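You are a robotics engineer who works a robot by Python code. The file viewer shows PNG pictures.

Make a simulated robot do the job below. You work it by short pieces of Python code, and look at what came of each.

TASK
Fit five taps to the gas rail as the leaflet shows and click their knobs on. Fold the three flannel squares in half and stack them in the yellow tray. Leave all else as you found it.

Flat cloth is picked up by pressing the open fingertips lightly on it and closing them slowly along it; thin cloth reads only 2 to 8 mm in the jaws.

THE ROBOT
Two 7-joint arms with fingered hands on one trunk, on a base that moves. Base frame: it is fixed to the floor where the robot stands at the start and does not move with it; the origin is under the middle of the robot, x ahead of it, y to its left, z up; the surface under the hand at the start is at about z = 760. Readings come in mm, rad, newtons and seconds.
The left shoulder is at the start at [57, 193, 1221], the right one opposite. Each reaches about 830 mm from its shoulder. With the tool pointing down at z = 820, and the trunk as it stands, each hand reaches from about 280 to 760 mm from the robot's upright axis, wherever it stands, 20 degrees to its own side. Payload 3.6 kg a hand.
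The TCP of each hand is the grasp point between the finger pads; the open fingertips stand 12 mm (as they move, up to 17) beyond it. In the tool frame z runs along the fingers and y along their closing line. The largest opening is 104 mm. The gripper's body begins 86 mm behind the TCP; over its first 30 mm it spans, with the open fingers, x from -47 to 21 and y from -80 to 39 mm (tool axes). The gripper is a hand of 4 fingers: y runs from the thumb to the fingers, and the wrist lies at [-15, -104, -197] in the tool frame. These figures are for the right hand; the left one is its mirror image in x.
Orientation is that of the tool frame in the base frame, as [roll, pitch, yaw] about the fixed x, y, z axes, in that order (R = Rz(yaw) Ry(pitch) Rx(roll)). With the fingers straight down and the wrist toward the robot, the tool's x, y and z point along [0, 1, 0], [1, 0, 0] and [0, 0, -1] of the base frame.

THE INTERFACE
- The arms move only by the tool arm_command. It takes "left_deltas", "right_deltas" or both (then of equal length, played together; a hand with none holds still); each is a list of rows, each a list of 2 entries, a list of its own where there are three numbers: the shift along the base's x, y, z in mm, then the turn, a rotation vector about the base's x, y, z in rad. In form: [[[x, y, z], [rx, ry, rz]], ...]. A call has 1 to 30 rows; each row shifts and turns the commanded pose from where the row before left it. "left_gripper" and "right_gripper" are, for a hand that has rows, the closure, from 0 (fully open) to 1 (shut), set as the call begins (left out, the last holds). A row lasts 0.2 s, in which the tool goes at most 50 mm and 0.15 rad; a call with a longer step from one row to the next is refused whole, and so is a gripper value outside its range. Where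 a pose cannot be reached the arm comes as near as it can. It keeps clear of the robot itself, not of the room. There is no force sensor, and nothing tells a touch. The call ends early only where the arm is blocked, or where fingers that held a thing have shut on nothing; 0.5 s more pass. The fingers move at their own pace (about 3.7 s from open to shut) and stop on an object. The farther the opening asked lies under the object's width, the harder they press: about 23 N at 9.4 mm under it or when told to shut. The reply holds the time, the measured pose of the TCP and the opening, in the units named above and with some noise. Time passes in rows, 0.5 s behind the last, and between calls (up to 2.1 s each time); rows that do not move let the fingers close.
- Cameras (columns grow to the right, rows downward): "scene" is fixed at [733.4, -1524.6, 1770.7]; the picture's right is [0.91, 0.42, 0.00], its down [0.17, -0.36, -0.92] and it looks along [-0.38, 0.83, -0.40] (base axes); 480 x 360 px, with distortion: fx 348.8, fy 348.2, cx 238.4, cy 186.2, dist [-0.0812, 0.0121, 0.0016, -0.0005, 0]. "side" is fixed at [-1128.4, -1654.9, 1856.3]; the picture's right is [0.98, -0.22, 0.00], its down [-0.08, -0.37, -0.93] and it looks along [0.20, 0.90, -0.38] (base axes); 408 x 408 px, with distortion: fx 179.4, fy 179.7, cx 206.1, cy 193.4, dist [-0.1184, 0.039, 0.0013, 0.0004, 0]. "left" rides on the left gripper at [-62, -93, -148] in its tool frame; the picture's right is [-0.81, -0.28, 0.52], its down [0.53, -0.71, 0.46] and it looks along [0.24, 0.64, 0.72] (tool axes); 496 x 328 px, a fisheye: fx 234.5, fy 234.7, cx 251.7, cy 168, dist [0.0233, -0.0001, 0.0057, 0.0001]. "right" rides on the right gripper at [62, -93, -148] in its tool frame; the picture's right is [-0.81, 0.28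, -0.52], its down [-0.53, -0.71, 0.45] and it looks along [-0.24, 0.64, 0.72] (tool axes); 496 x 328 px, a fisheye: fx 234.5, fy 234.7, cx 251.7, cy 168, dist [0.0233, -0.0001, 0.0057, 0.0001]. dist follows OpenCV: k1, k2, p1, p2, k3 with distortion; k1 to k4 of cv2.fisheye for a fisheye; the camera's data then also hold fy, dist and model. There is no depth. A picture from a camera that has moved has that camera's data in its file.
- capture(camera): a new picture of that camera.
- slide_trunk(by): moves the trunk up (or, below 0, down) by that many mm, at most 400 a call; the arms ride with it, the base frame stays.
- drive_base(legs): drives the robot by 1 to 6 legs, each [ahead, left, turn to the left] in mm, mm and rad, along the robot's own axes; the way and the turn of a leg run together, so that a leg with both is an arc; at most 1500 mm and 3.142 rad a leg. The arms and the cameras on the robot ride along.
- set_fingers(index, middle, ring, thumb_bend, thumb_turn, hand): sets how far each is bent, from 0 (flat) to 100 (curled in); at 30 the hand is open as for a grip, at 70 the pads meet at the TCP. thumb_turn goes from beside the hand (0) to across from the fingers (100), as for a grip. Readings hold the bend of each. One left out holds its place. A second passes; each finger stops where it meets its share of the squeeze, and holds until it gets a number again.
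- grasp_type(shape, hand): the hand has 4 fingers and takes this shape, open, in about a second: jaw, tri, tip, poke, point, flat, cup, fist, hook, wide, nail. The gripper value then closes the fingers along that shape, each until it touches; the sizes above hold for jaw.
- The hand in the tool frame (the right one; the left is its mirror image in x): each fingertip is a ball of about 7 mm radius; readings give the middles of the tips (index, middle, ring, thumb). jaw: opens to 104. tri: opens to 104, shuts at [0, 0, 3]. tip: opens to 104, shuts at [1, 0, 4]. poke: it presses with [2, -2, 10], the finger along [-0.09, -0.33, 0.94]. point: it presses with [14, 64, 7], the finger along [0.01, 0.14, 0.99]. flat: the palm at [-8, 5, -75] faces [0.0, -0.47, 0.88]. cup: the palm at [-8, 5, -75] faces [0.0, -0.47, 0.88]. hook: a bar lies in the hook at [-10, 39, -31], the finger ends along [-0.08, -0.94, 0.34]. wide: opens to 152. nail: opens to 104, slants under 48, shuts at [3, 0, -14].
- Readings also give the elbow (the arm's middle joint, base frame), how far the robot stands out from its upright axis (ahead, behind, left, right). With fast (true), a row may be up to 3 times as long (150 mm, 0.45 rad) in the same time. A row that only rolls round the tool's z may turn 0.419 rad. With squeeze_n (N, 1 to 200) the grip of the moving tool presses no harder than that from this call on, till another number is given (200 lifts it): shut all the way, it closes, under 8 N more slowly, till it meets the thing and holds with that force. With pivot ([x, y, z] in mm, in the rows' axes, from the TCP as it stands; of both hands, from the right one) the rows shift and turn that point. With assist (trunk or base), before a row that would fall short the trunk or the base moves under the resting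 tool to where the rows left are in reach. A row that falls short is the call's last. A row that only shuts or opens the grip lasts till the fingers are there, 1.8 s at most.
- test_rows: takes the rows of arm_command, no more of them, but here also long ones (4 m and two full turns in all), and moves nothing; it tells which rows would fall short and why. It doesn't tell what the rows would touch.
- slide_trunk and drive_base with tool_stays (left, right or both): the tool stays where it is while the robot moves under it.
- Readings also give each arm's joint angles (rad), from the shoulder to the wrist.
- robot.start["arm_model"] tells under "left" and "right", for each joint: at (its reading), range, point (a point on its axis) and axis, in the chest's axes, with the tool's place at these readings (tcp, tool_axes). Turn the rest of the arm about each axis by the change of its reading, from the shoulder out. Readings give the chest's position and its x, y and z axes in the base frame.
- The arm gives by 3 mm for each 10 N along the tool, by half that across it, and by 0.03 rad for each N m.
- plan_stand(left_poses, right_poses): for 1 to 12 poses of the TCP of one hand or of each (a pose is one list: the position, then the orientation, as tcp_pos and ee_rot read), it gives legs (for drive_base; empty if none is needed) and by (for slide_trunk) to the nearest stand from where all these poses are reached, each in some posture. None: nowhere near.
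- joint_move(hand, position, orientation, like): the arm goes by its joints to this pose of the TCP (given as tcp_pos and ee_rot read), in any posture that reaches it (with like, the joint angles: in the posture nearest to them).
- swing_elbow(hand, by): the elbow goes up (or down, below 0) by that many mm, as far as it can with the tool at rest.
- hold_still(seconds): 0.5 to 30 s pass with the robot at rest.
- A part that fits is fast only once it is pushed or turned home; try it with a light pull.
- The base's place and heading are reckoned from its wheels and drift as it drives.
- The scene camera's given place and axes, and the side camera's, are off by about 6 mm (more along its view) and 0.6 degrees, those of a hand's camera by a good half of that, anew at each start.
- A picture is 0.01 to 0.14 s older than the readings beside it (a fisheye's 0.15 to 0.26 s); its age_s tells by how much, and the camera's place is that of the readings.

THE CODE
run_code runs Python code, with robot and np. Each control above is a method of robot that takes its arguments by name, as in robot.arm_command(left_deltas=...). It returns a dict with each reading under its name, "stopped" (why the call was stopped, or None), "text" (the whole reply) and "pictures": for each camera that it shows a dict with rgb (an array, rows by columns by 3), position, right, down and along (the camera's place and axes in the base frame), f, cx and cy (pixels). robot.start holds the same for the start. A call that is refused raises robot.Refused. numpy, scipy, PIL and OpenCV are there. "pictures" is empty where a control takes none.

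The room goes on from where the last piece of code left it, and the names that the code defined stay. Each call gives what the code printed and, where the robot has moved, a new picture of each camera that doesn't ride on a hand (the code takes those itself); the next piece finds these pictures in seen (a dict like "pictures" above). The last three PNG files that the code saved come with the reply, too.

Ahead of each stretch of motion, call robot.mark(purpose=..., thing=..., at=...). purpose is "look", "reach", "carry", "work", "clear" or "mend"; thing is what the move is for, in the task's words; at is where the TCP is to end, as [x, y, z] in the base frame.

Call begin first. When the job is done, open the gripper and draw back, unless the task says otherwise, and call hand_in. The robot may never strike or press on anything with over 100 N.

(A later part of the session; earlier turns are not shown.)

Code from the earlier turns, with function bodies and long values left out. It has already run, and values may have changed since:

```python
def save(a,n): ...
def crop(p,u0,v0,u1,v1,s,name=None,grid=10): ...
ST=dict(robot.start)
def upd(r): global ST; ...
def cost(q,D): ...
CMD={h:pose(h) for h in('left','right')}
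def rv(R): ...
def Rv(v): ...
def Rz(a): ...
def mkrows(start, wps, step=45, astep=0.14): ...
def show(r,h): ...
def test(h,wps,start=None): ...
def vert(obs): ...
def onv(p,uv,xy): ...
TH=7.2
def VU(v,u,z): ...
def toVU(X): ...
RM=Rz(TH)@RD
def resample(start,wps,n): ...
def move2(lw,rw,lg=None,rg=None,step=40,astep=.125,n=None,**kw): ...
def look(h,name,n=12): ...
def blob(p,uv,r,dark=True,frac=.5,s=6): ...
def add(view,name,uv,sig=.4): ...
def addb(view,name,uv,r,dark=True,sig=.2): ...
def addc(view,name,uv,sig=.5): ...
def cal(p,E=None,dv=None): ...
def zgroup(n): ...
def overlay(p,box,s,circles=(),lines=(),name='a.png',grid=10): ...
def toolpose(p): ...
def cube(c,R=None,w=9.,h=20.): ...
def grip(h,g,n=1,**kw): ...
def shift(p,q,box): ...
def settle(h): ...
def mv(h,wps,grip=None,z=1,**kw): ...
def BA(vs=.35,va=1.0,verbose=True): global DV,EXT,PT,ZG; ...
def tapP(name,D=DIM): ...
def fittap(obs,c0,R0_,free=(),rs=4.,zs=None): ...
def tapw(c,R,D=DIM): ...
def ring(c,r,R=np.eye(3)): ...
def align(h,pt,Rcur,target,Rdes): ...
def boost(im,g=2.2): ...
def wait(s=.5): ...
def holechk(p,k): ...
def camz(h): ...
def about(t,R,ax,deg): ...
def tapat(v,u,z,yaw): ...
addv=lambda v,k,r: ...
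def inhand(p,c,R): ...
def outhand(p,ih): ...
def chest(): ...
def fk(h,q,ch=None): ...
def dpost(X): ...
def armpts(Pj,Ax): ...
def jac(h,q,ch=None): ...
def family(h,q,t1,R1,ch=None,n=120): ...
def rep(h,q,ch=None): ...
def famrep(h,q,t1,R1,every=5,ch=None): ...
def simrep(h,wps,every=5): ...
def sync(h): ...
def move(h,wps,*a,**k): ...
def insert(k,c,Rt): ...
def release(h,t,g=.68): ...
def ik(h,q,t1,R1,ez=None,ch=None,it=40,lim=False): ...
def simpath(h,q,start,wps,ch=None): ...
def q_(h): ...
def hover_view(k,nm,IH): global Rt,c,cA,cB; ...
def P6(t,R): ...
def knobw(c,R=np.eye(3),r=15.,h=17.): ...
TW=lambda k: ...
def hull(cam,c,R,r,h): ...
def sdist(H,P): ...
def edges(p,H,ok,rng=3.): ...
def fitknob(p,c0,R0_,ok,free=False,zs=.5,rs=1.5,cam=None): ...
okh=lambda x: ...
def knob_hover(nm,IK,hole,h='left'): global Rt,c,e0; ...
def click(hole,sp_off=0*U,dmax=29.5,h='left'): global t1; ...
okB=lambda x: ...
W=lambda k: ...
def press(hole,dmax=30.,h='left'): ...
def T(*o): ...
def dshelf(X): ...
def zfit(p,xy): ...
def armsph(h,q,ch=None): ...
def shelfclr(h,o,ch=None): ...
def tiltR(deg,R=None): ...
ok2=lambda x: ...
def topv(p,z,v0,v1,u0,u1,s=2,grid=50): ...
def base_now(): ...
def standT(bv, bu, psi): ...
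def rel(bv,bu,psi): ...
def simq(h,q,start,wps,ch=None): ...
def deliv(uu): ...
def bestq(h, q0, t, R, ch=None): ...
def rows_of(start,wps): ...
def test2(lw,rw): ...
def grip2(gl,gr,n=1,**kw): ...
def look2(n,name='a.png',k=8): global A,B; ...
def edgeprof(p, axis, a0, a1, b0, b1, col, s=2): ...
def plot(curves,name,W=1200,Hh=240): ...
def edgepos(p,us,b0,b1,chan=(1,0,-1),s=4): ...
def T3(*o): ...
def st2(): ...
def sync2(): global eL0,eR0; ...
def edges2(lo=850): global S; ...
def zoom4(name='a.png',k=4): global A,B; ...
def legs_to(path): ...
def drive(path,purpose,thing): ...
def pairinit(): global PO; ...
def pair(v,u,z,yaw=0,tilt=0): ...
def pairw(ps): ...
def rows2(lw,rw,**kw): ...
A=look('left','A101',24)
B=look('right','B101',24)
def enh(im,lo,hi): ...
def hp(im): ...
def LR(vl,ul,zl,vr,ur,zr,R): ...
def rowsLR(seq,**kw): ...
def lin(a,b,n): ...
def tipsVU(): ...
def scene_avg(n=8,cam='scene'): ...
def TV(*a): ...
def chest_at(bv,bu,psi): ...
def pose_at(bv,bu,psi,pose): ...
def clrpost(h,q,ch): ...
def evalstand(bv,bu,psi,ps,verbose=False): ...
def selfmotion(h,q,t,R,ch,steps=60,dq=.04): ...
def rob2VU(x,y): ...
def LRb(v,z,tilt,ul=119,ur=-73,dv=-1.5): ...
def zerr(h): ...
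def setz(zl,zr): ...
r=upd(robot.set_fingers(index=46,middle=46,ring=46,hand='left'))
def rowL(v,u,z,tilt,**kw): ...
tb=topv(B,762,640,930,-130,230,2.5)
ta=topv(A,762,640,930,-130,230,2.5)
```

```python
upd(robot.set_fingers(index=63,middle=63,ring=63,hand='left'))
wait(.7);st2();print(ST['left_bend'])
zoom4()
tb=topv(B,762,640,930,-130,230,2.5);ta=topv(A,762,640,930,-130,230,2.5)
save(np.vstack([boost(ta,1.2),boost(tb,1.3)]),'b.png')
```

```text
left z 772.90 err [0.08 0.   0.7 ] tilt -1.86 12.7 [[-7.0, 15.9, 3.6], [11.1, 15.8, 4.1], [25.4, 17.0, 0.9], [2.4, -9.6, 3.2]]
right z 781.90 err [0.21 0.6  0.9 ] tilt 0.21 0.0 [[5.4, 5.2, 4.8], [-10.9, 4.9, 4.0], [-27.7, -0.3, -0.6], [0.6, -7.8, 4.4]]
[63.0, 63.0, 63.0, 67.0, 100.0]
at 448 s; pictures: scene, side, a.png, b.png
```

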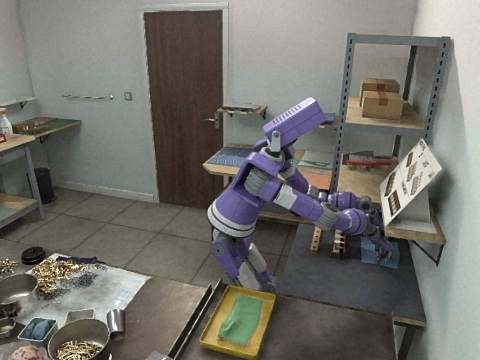

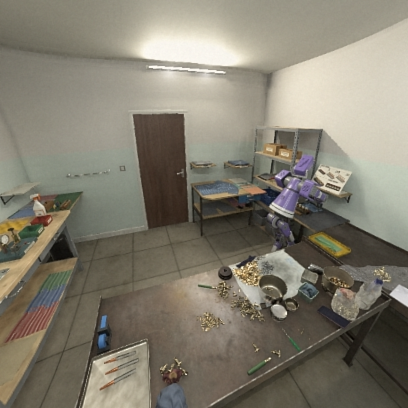

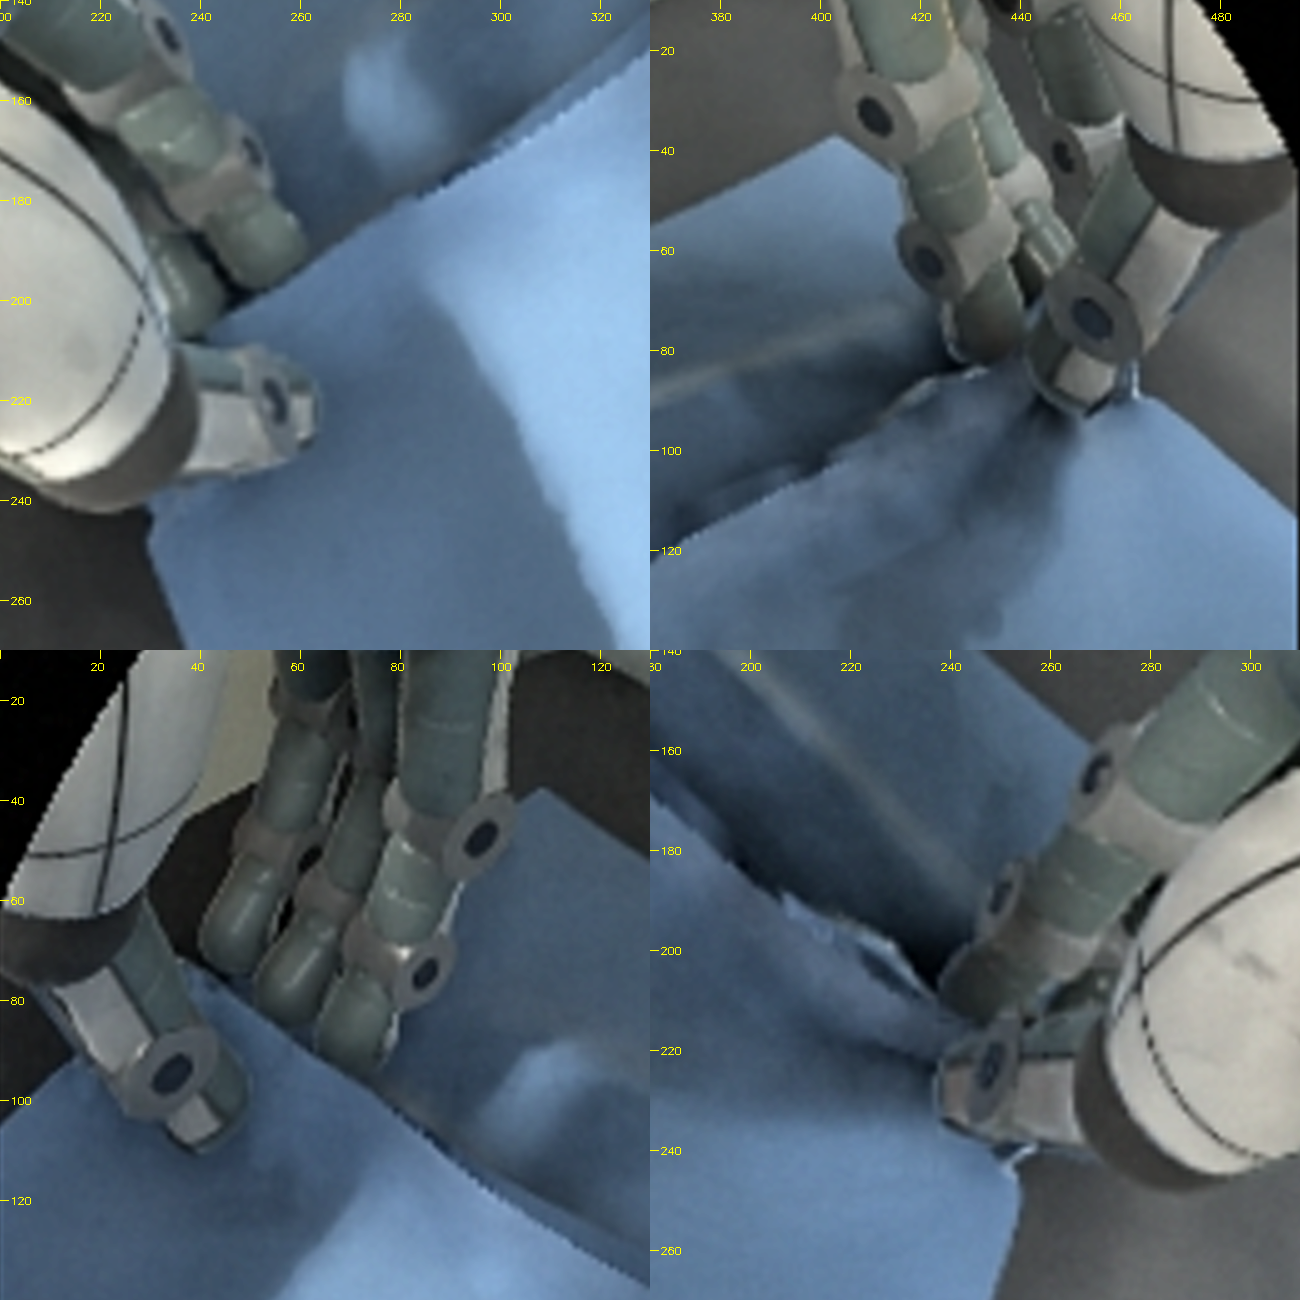

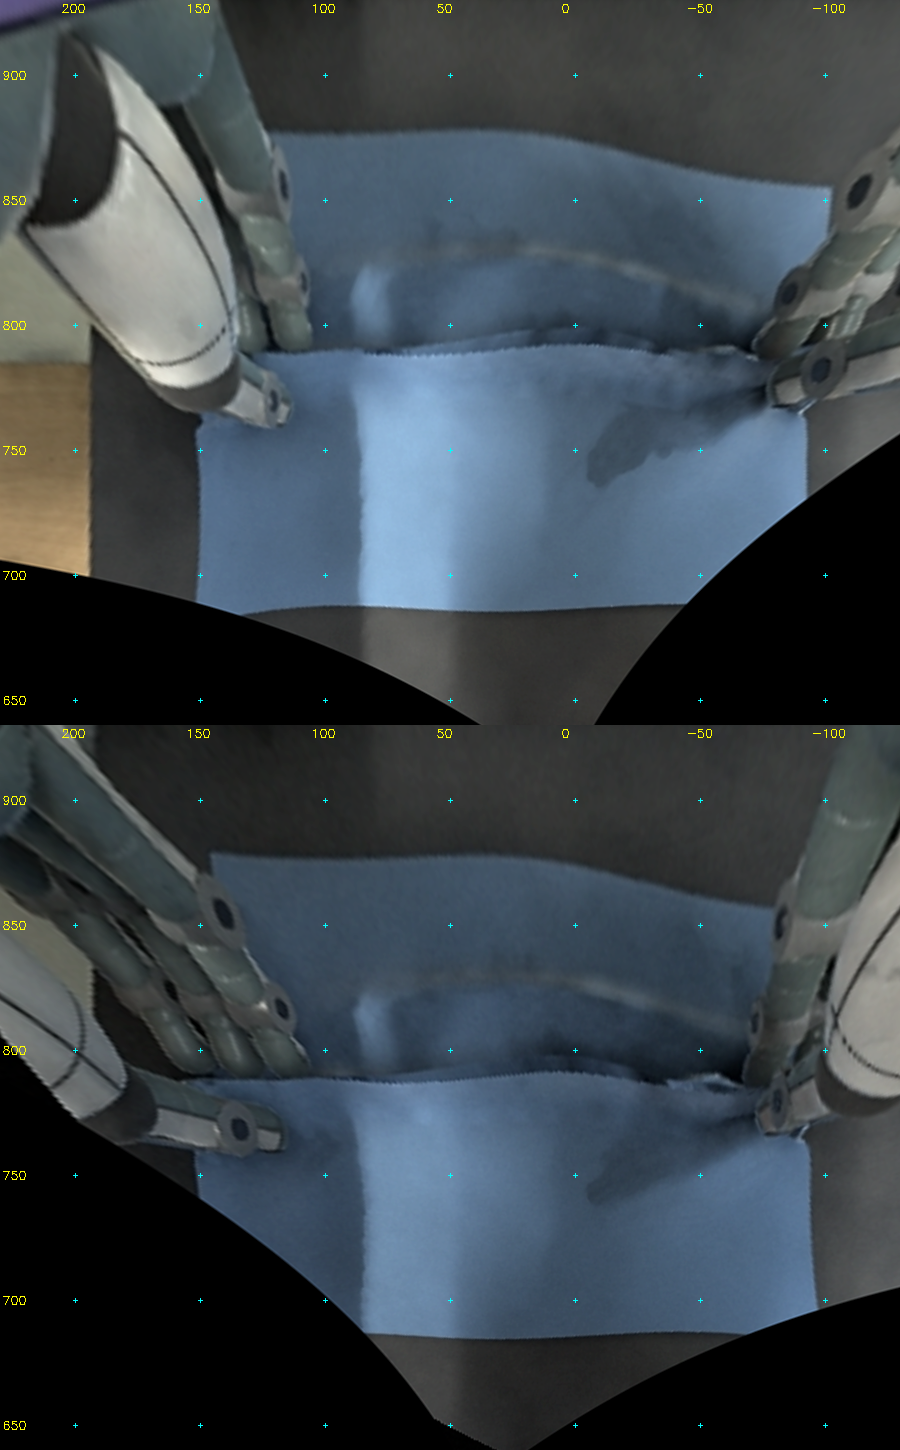

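```python
rowL(775,117,771.8,-2)
upd(robot.set_fingers(index=68,middle=68,ring=68,hand='left'))
r=upd(robot.arm_command(left_deltas=[[[0,0,0],[0,0,0]]],left_gripper=1,squeeze_n=7))
wait(.5);st2();print(ST['left_bend'])
zoom4()
tb=topv(B,762,640,930,-130,230,2.5);ta=topv(A,762,640,930,-130,230,2.5)
save(np.vstack([boost(ta,1.2),boost(tb,1.3)]),'b.png')
```

```text
None 448.0
left z 774.14 err [ 0.58 -0.    2.34] tilt -1.79 0.0 [[-6.5, 6.6, 4.4], [10.1, 3.4, 5.9], [27.2, 0.0, 0.2], [-0.5, -7.5, 3.5]]
right z 782.02 err [0.01 0.51 1.02] tilt 0.22 0.0 [[5.4, 5.2, 4.8], [-10.9, 4.9, 4.0], [-27.7, -0.3, -0.6], [0.6, -7.8, 4.4]]
[69.0, 70.0, 72.0, 70.0, 100.0]
at 450 s; pictures: scene, side, a.png, b.png
```

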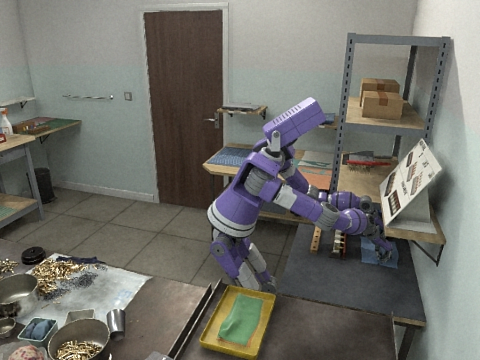

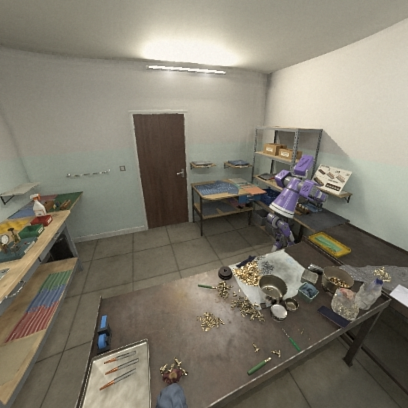

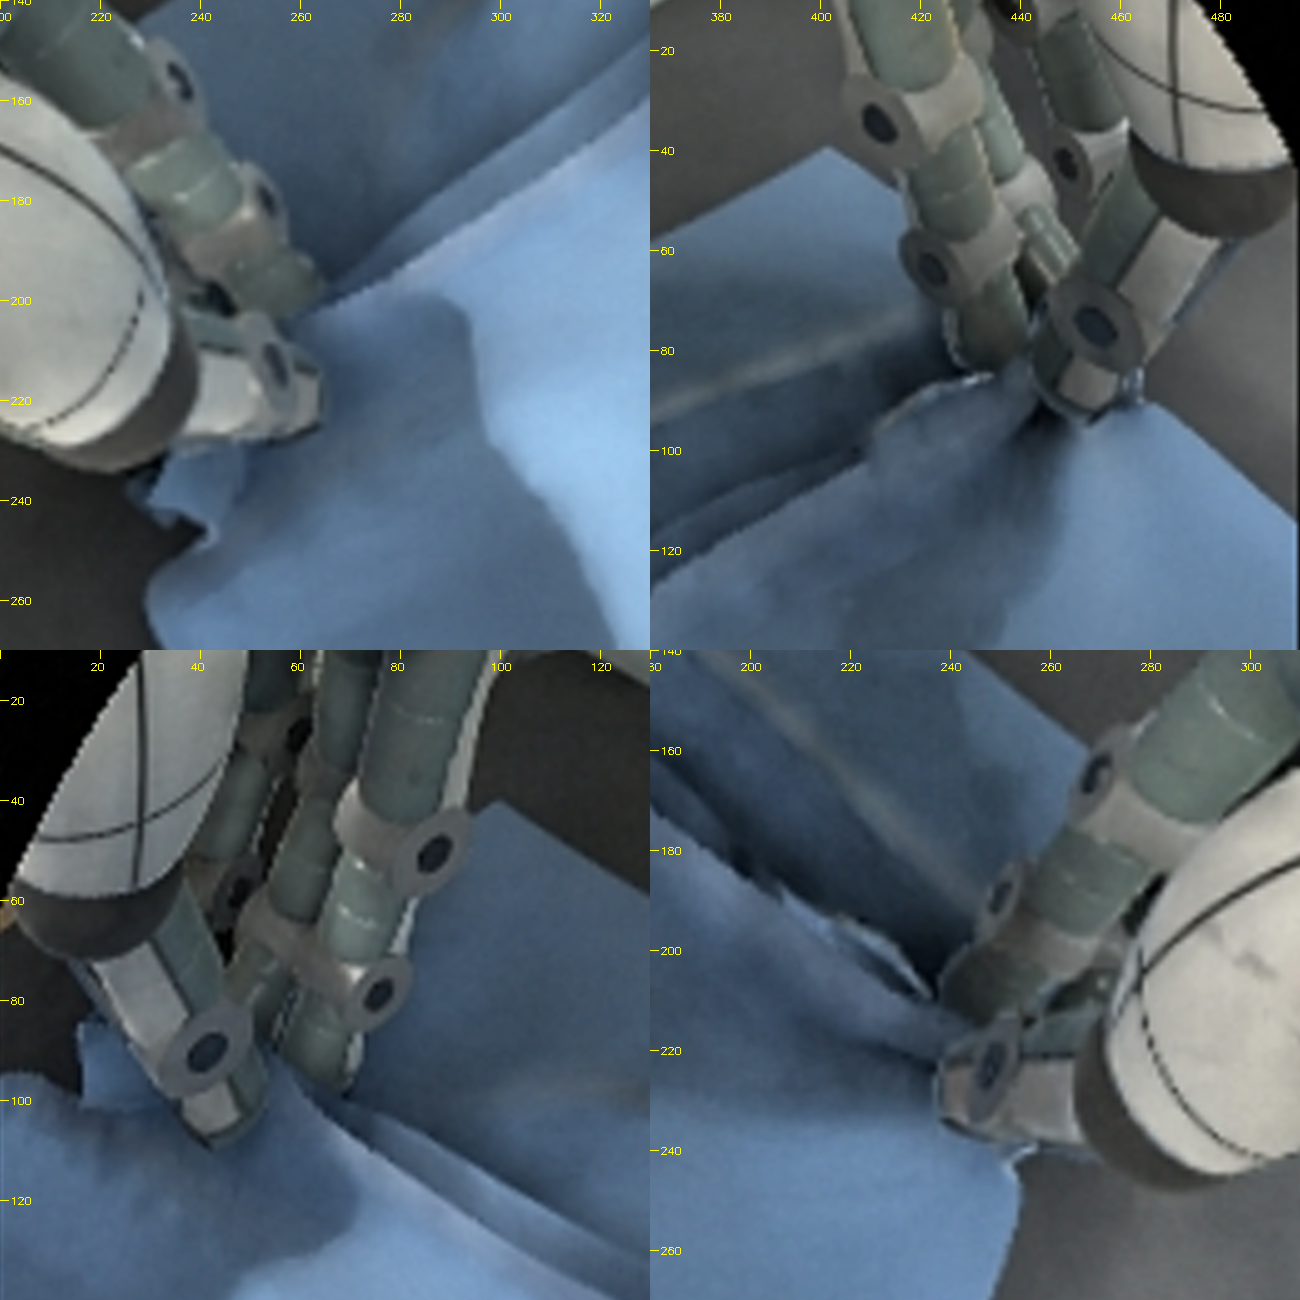

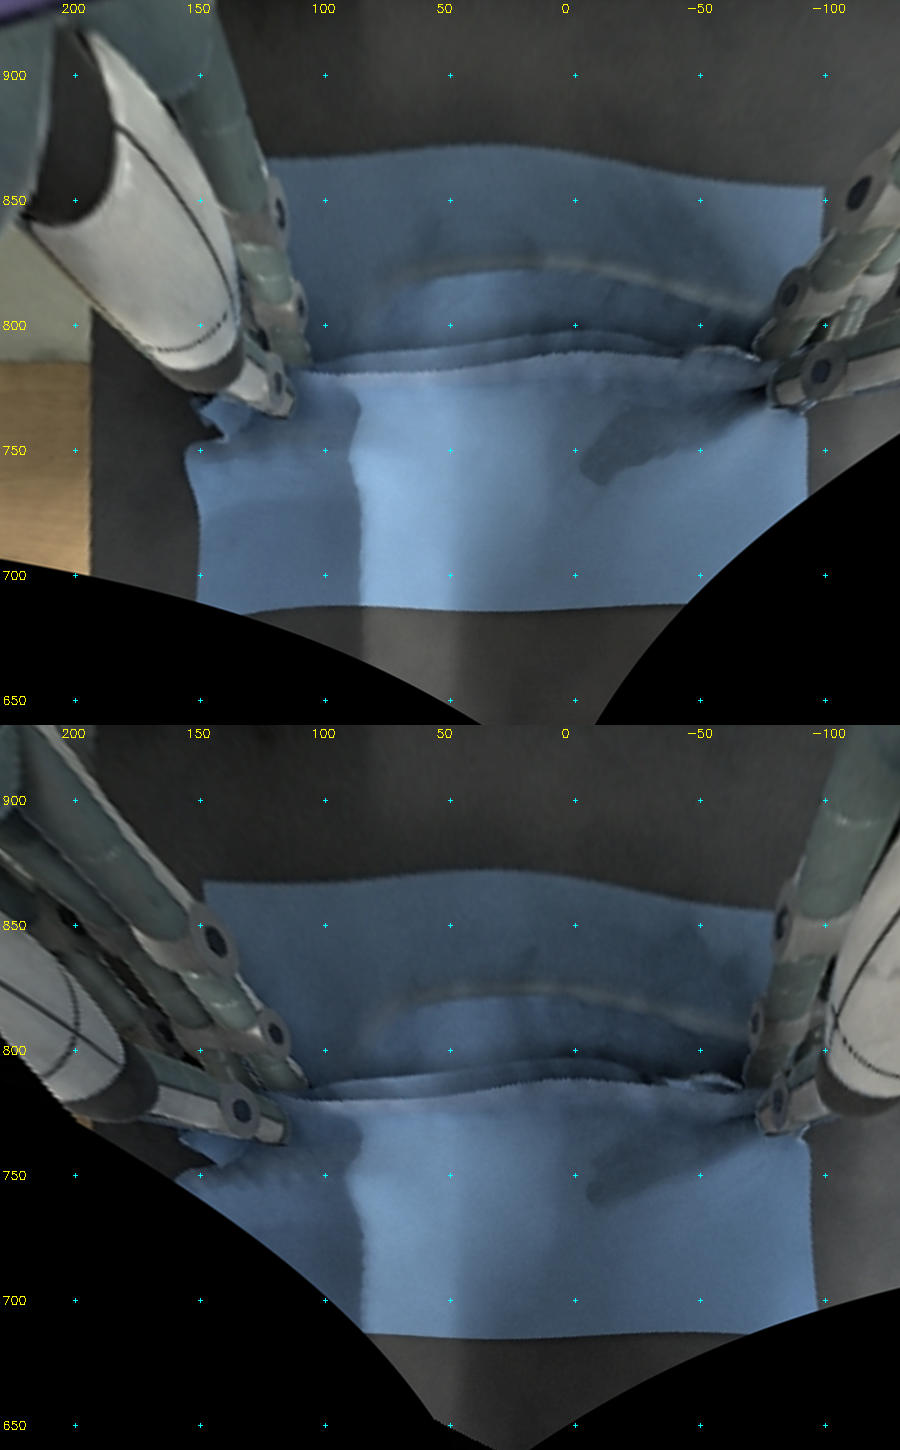

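```python
robot.mark(purpose='carry',thing='blue flannel square',at=list(VU(770,-74,815)))
R0=tiltR(0,RM)
rows2([(VU(775,117,777),tiltR(-2,RM)),(VU(775,117,786),tiltR(-1,RM)),(VU(774,117,798),R0),(VU(771,116,815),R0)],[(VU(775,-73,783),R0),(VU(775,-73,788),R0),(VU(774,-74,798),R0),(VU(771,-75,815),R0)],left_gripper=1,right_gripper=1,squeeze_n=10)
wait(.5);st2();print(toVU(np.array(ST['left_elbow'])).round())
look2(211,'a.png')
tb=topv(B,762,640,930,-130,230,2.5);ta=topv(A,762,640,930,-130,230,2.5)
save(np.vstack([boost(ta,1.2),boost(tb,1.3)]),'b.png')
```

```text
stopped None 451.4
left z 815.07 err [-0.47 -0.14  0.07] tilt -0.13 0.0 [[-6.9, 5.9, 4.1], [10.7, 4.4, 4.9], [27.2, 0.0, 0.2], [0.0, -6.7, 4.1]]
right z 815.49 err [-0.26  0.29  0.49] tilt 0.20 0.0 [[5.4, 5.2, 4.8], [-10.9, 4.9, 4.0], [-27.7, -0.3, -0.6], [0.6, -7.8, 4.4]]
[379. 129. 974.]
at 452 s; pictures: scene, side, a.png, b.png
```

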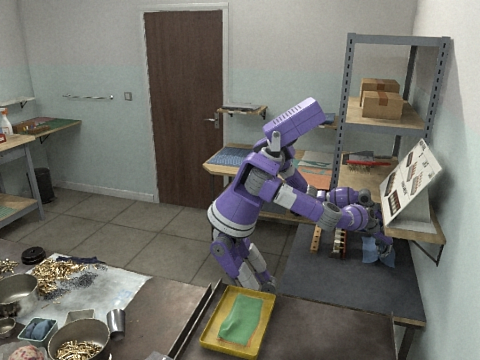

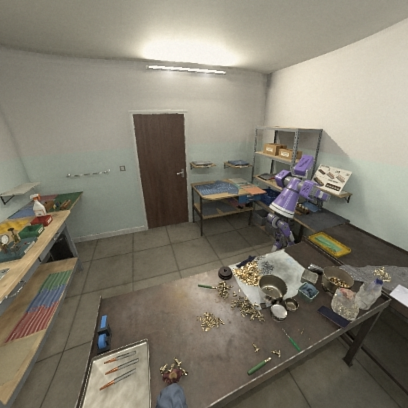

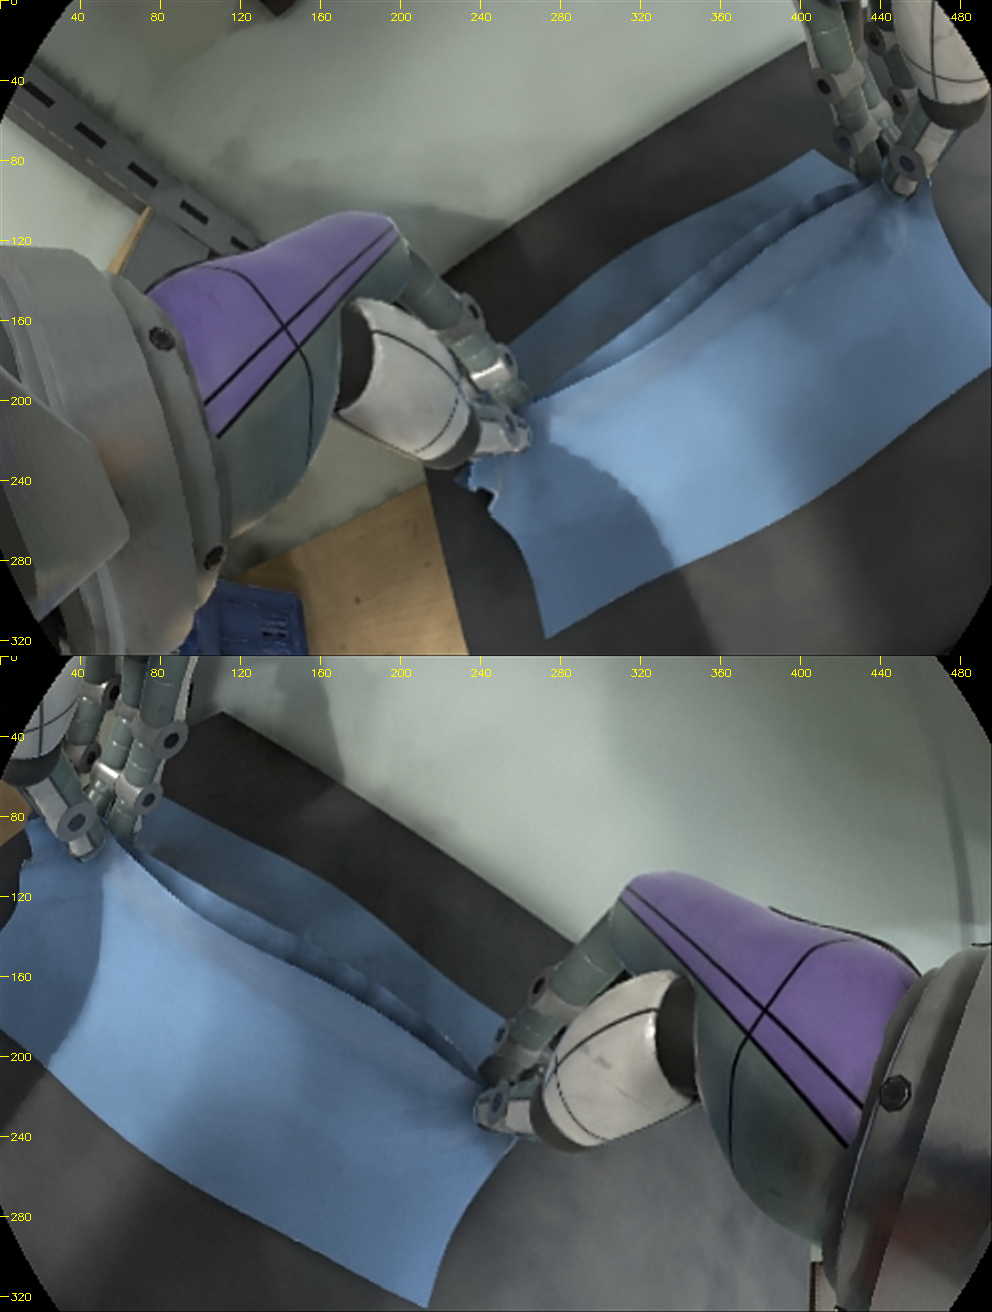

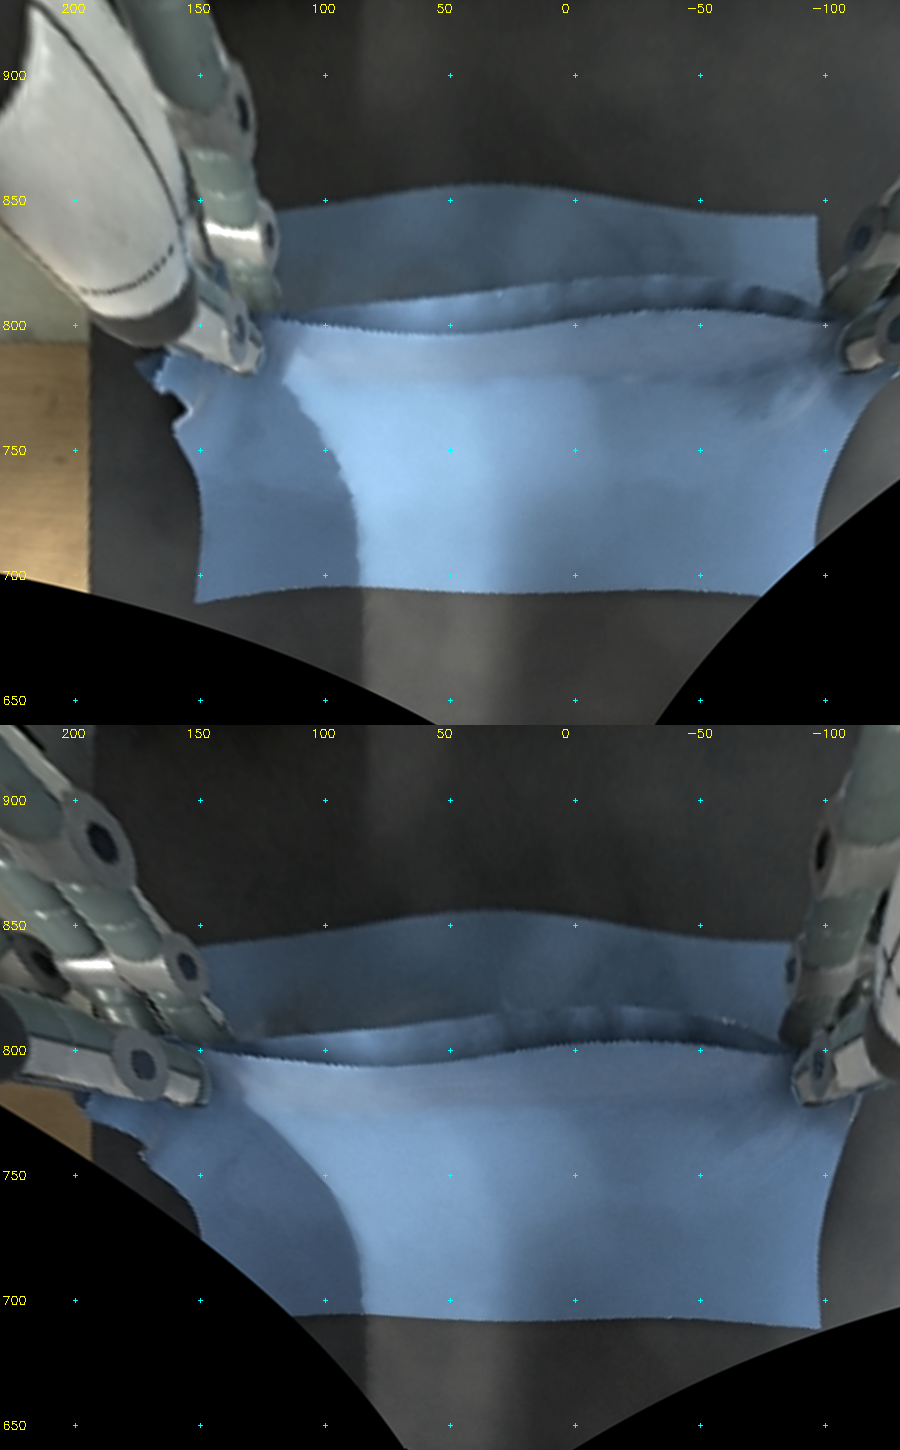

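```python
qL=np.array(ST['left_joint angles']);qR=np.array(ST['right_joint angles'])
print(pairinit(),qL,qR)
up=[(765,18,842,0,1),(754,12,868,0,4),(725,2,900,0,8),(690,-10,938,0,13),(652,-25,968,0,18)]
lw,rw=pairw(up);print(test2(lw,rw)[:30])
o,em=simq('left',qL,CMD['left'],lw);o2,em2=simq('right',qR,CMD['right'],rw)
print('post',np.round([clrpost('left',y,None)-3.5 for y in o]),'elbow',toVU(fk('left',o[-1])[2][3]).round(),em.max(),em2.max(),o[-1].round(2),o2[-1].round(2))
print('shelf',shelfclr('left',o).round(),shelfclr('right',o2).round())
# hand back near the shelf
for w in lw:
    t,R=w;print([round(float(dshelf(t+R@np.array(x)))) for x in([0,45,-90],[0,39,-120],[0,-20,-170],[0,74,-50])],end=' ')
print()
for st in [(-118,-220,-28),(-130,-230,-35),(-140,-240,-42)]:
    ch=chest_at(*st);pl=pose_at(*st,lw[-1]);pr=pose_at(*st,rw[-1])
    dl=[(325,-560,925,0,22),(316,-627,895,0,22),(252,-627,852,0,22),(205,-627,800,0,22)]
    a_,b_=pairw(dl)
    oo,e1=simq('left',o[-1],pl,a_,ch);oo2,e2=simq('right',o2[-1],pr,b_,ch)
    bb=VU(st[0],st[1],0)
    print(st,toVU(pl[0]).round(),toVU(pr[0]).round(),e1.max().round(1),e2.max().round(1),oo[-1].round(2),'elbow rob',[(Rz(-(TH+st[2]))@(fk('left',x,ch)[2][3]-bb)).round().tolist() for x in oo[::8]],'elbowVU',toVU(fk('left',oo[-1],ch)[2][3]).round())
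```

```text
[771.   20.5 815.    0.    0. ] [ 0.94  0.25 -0.12  1.29  0.27 -1.16  0.03] [ 1.58  0.05 -1.62  1.    0.62 -1.03  1.29]
every row is in reach
left fin
post [20. 21. 22. 23. 24. 26. 27. 30. 34. 38. 45. 53. 61.] elbow [283. 138. 930.] 0.0010216261843089 0.003249998744946251 [ 0.58  0.28 -0.06  2.27  0.18 -1.46  0.2 ] [ 1.73  0.41 -1.65  2.07  0.33 -1.65  1.69]
shelf [ 36.  33.  39.  47.  60.  74.  88. 105. 121. 138. 156. 173. 190.] [ 36.  33.  39.  47.  60.  74.  88. 103. 115. 127. 138. 149. 155.]
[139, 109, 60, 179] [111, 82, 36, 149] [77, 48, 47, 112] [39, 28, 96, 69] [61, 76, 148, 40] 
(-118, -220, -28) [ 421. -283.  968.] [ 327. -449.  968.] 0.0 0.0 [ 0.58 -0.37 -0.96  1.26 -1.09 -1.55  1.45] elbow rob [[139.0, 257.0, 925.0], [138.0, 113.0, 928.0], [157.0, 60.0, 955.0]] elbowVU [  14. -228.  945.]
(-130, -230, -35) [ 397. -358.  968.] [ 284. -511.  968.] 0.0 0.0 [ 0.48 -0.34 -0.76  1.41 -1.21 -1.48  1.37] elbow rob [[137.0, 258.0, 925.0], [136.0, 123.0, 925.0], [131.0, 72.0, 940.0]] elbowVU [ -13. -231.  936.]
(-140, -240, -42) [ 368. -431.  968.] [ 236. -570.  968.] 0.0 0.0 [ 0.43 -0.27 -0.65  1.54 -1.2  -1.49  1.33] elbow rob [[136.0, 262.0, 926.0], [126.0, 158.0, 917.0], [133.0, 101.0, 930.0]] elbowVU [ -15. -232.  925.]
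at 452 s; pictures: scene, side
```

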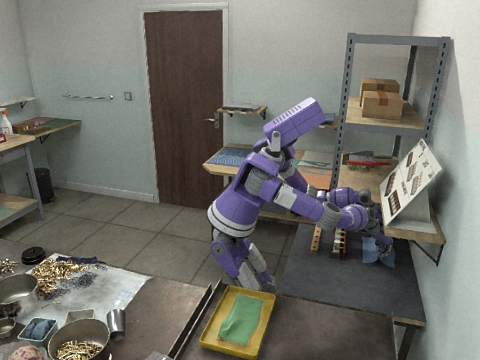

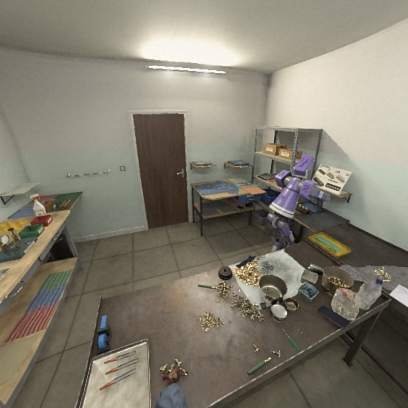

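```python
up=[(765,18,842,0,1),(753,12,868,0,3),(720,2,898,0,7),(680,-10,934,0,12),(648,-25,965,0,17)]
lw,rw=pairw(up)
robot.mark(purpose='carry',thing='blue flannel square',at=list(rw[-1][0]))
move2(lw,rw,n=11)
wait(.6);print(toVU(np.array(ST['left_elbow'])).round(),clrpost('left',np.array(ST['left_joint angles']),None))
look2(212,'a.png')
sc=scene_avg();save(crop(sc,310,170,420,280,9,None,10),'b.png')
```

```text
left t=454.6 stopped: None tcp [633.3 151.  966. ] err [-0.75 -0.16  1.  ] rot err [ 0.11  0.02 -0.08] grip 0.0
right t=454.6 stopped: None tcp [657.6 -38.8 965.6] err [-0.39 -0.47  0.6 ] rot err [ 0.13 -0.09  0.15] grip 0.0
[283. 140. 930.] 64.99414600243706
at 456 s; pictures: scene, side, a.png, b.png
```

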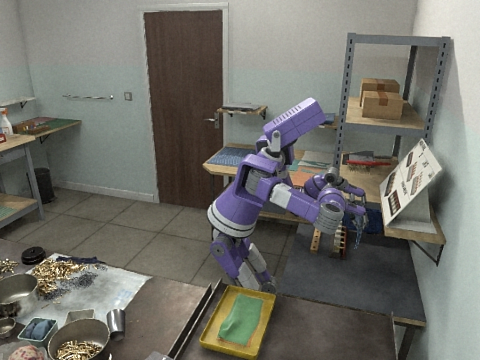

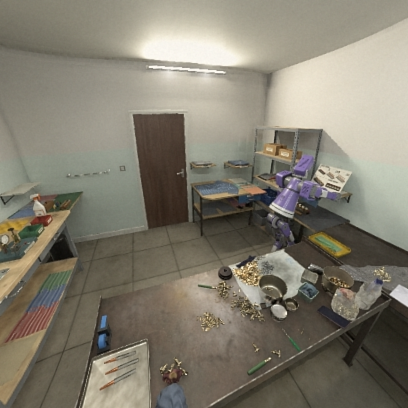

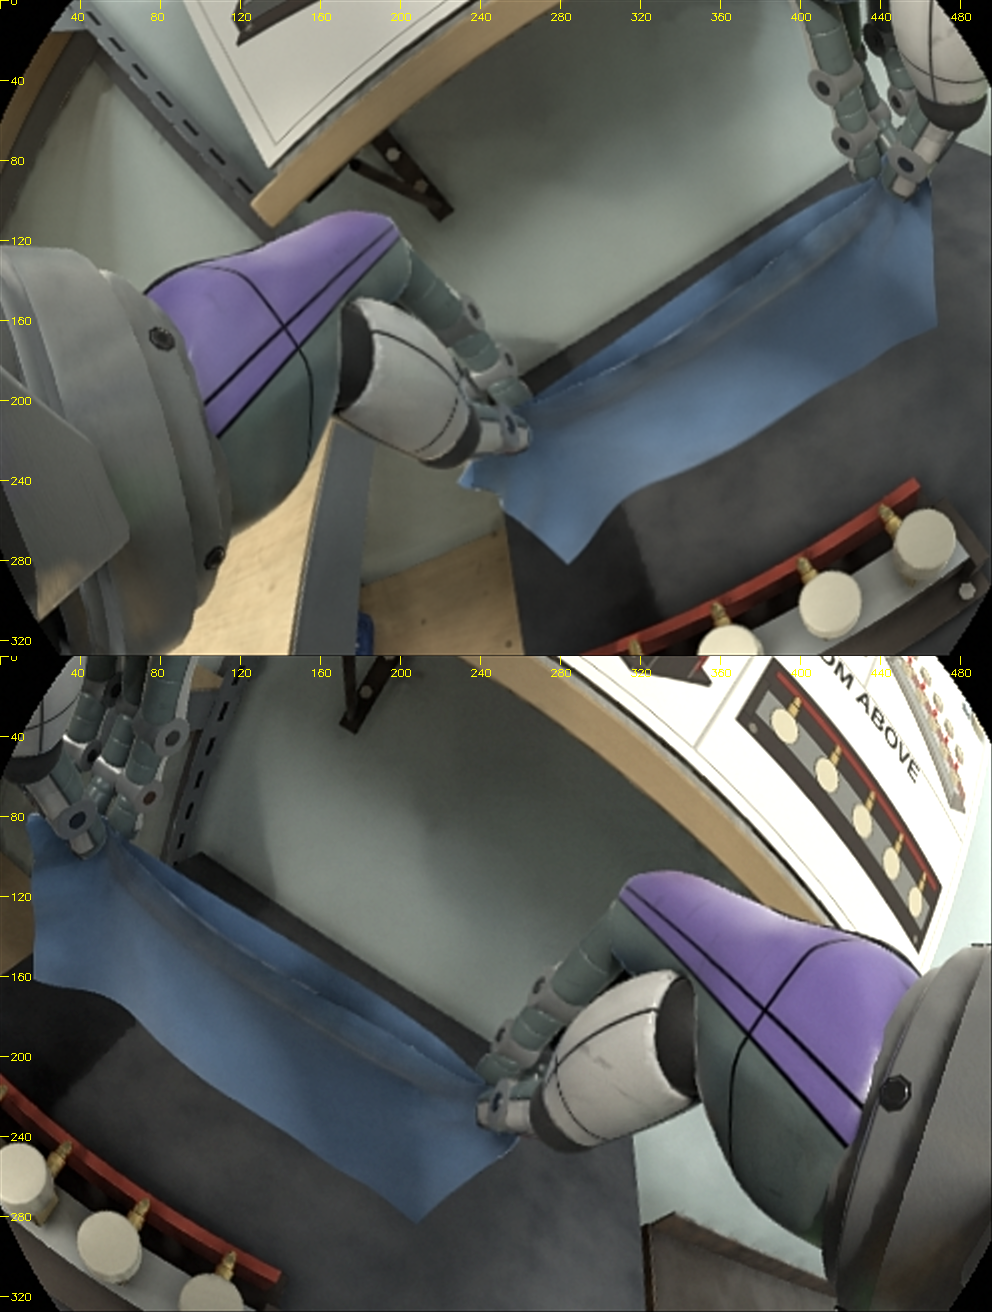

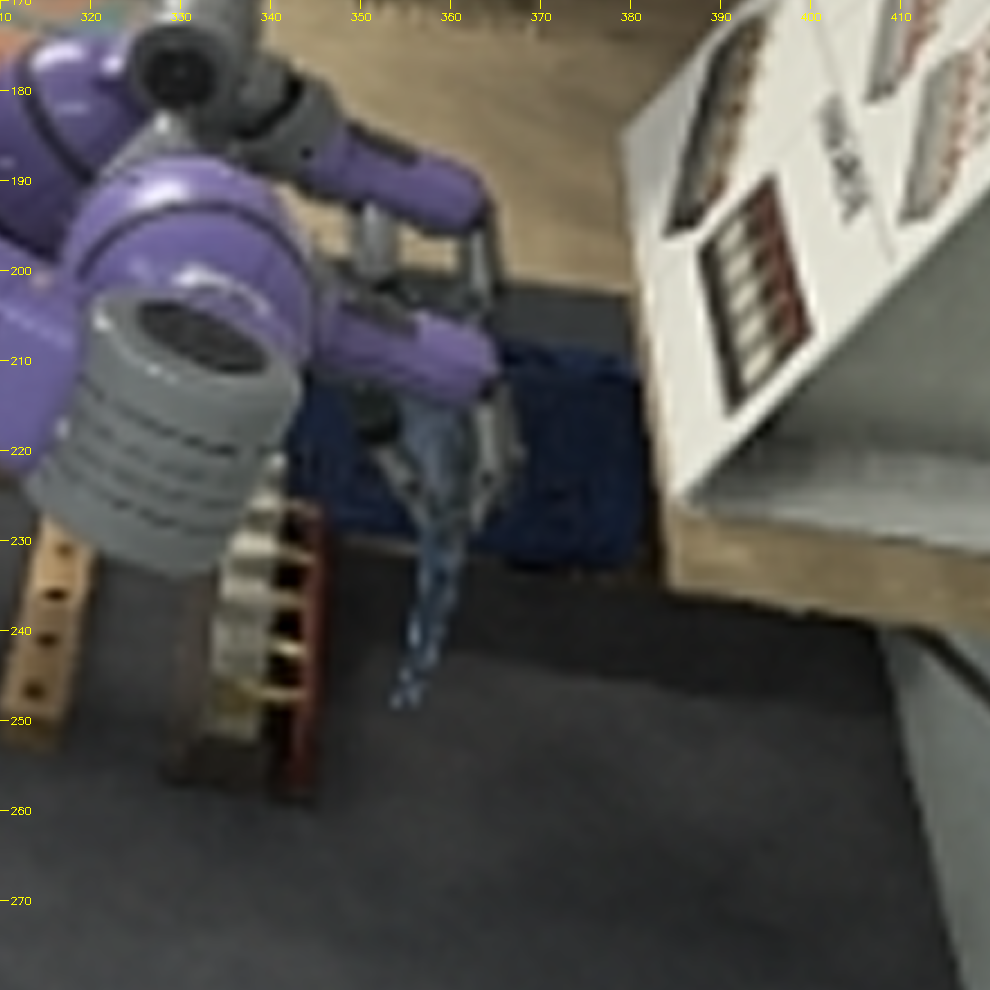

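```python
cl=TV((A,(284,282)),(B,(16.5,163)));cr=TV((A,(469,162)),(B,(208,283.5)));print(cl,cr)
if min(cl[2],cr[2])>850:
    drive([(-30,-172,-10),(-122,-222,-31)],'carry','blue flannel square')
    look2(213,'a.png')
    print(ST['left_joint angles'],ST['right_joint angles'])
```

```text
[635.6 102.  856.2] [ 639.5 -142.2  857.8]
[[-179.46, -45.0, -0.2], [-69.05, -79.5, -0.37]]
None 459.1
base [-123.5 -222.4    0. ] -31.0 L [ 412.2 -313.6  965.1] R [ 307.5 -474.3  965.8] 0.0 0.0
[0.585, 0.286, -0.054, 2.278, 0.187, -1.484, 0.208] [1.742, 0.41, -1.665, 2.084, 0.358, -1.653, 1.7]
at 460 s; pictures: scene, side, a.png
```

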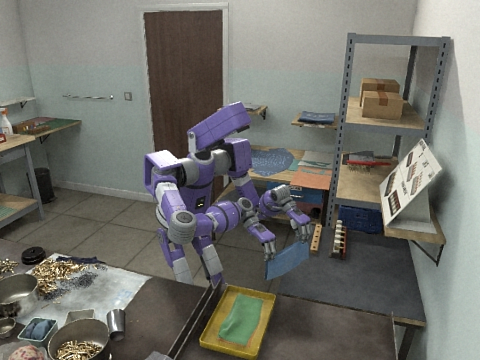

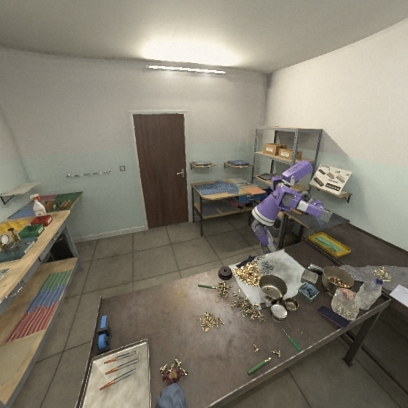

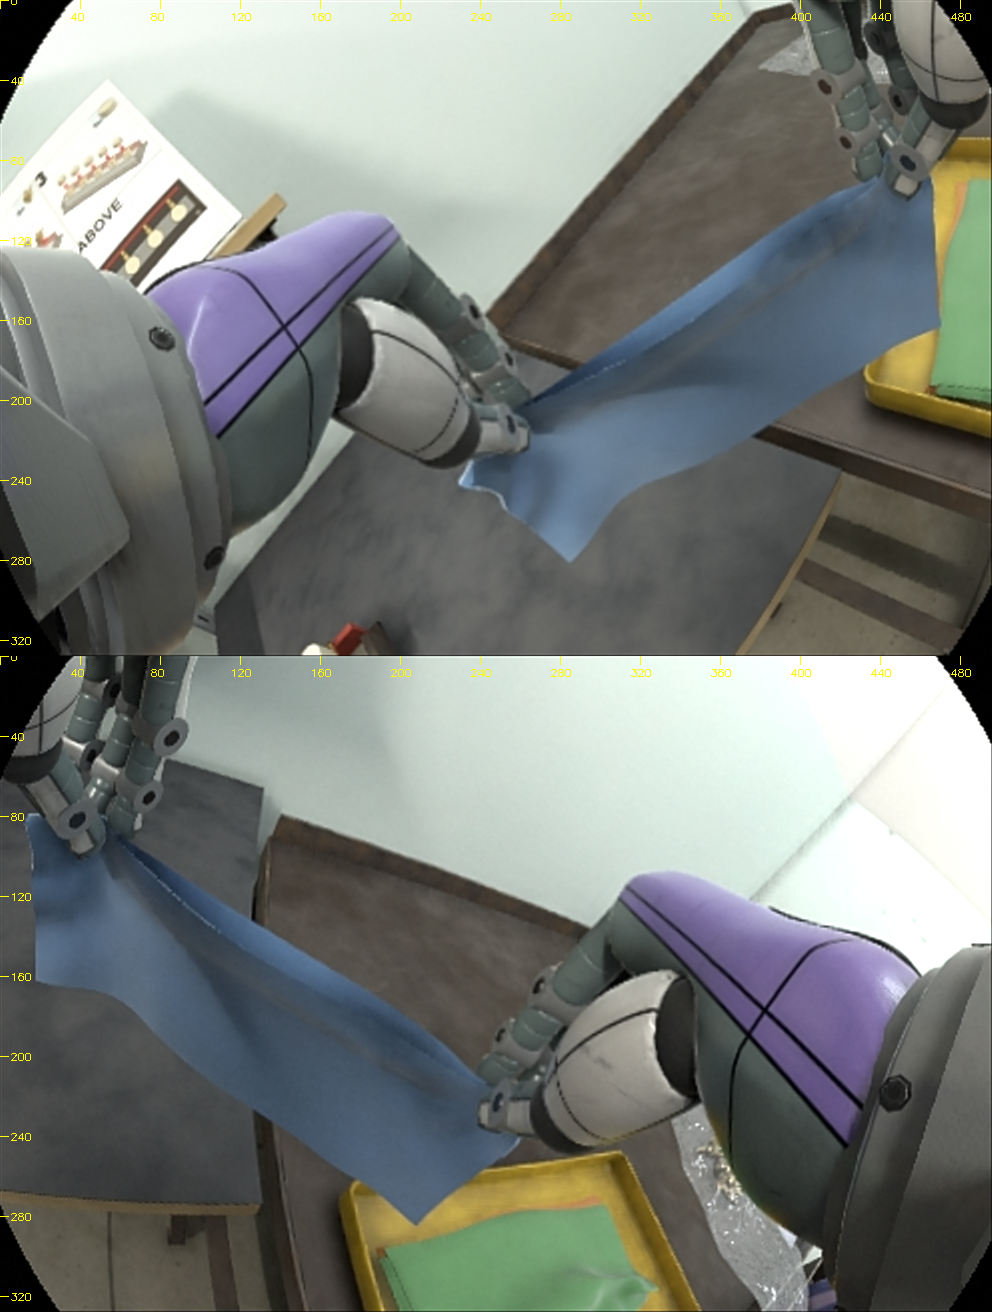

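```python
tb=topv(B,772,130,380,-830,-450,2.4);ta=topv(A,772,130,380,-830,-450,2.4)
save(np.vstack([ta,tb]),'a.png')
u0=-630
carry=[(345,-500,945,-16,20),(322,-590,918,-3,22),(312,u0,896,0,22)]
lay=[(301,u0,883,0,22),(278,u0,871,0,22),(248,u0,854,0,22),(224,u0,834,0,22),(207,u0,815,0,22),(197,u0,802,0,22)]
lw,rw=pairw(carry+lay)
print(test2(lw,rw))
qL=np.array(ST['left_joint angles']);b,hd=base_now()
o,e=simq('left',qL,CMD['left'],lw)
for x in o[::4]:print(x.round(2),(Rz(-hd)@(fk('left',x)[2][3]-b)).round(),toVU(fk('left',x)[2][5]).round())
```

```text
every row is in reach
left fingertips at the last pose, as now bent (base frame): [[270.0, -511.0, 801.0], [266.0, -494.0, 799.0], [259.0, -478.0, 803.0], [257.0, -506.0, 796.0]]
right fingertips at the last pose, as now bent (base frame): [[293.0, -688.0, 799.0], [295.0, -705.0, 800.0], [290.0, -723.0, 802.0], [281.0, -696.0, 795.0]]
[ 0.59  0.23 -0.12  2.27  0.06 -1.49  0.26] [145. 261. 926.] [ 275. -237. 1119.]
[ 0.61  0.02 -0.37  2.17 -0.42 -1.49  0.46] [149. 189. 919.] [ 227. -325. 1099.]
[ 0.63 -0.15 -0.54  1.95 -0.77 -1.49  0.69] [152. 129. 927.] [ 186. -409. 1078.]
[ 0.68 -0.31 -0.63  1.66 -1.   -1.51  0.95] [161.  80. 945.] [ 152. -487. 1054.]
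[ 0.69 -0.35 -0.72  1.48 -1.04 -1.54  1.14] [161.  67. 950.] [ 119. -519. 1021.]
[ 0.59 -0.37 -0.82  1.43 -1.12 -1.55  1.27] [130.  60. 944.] [  65. -519.  988.]
[ 0.53 -0.37 -0.9   1.31 -1.15 -1.55  1.43] [113.  58. 942.] [  26. -519.  946.]
at 460 s; pictures: scene, side, a.png
```

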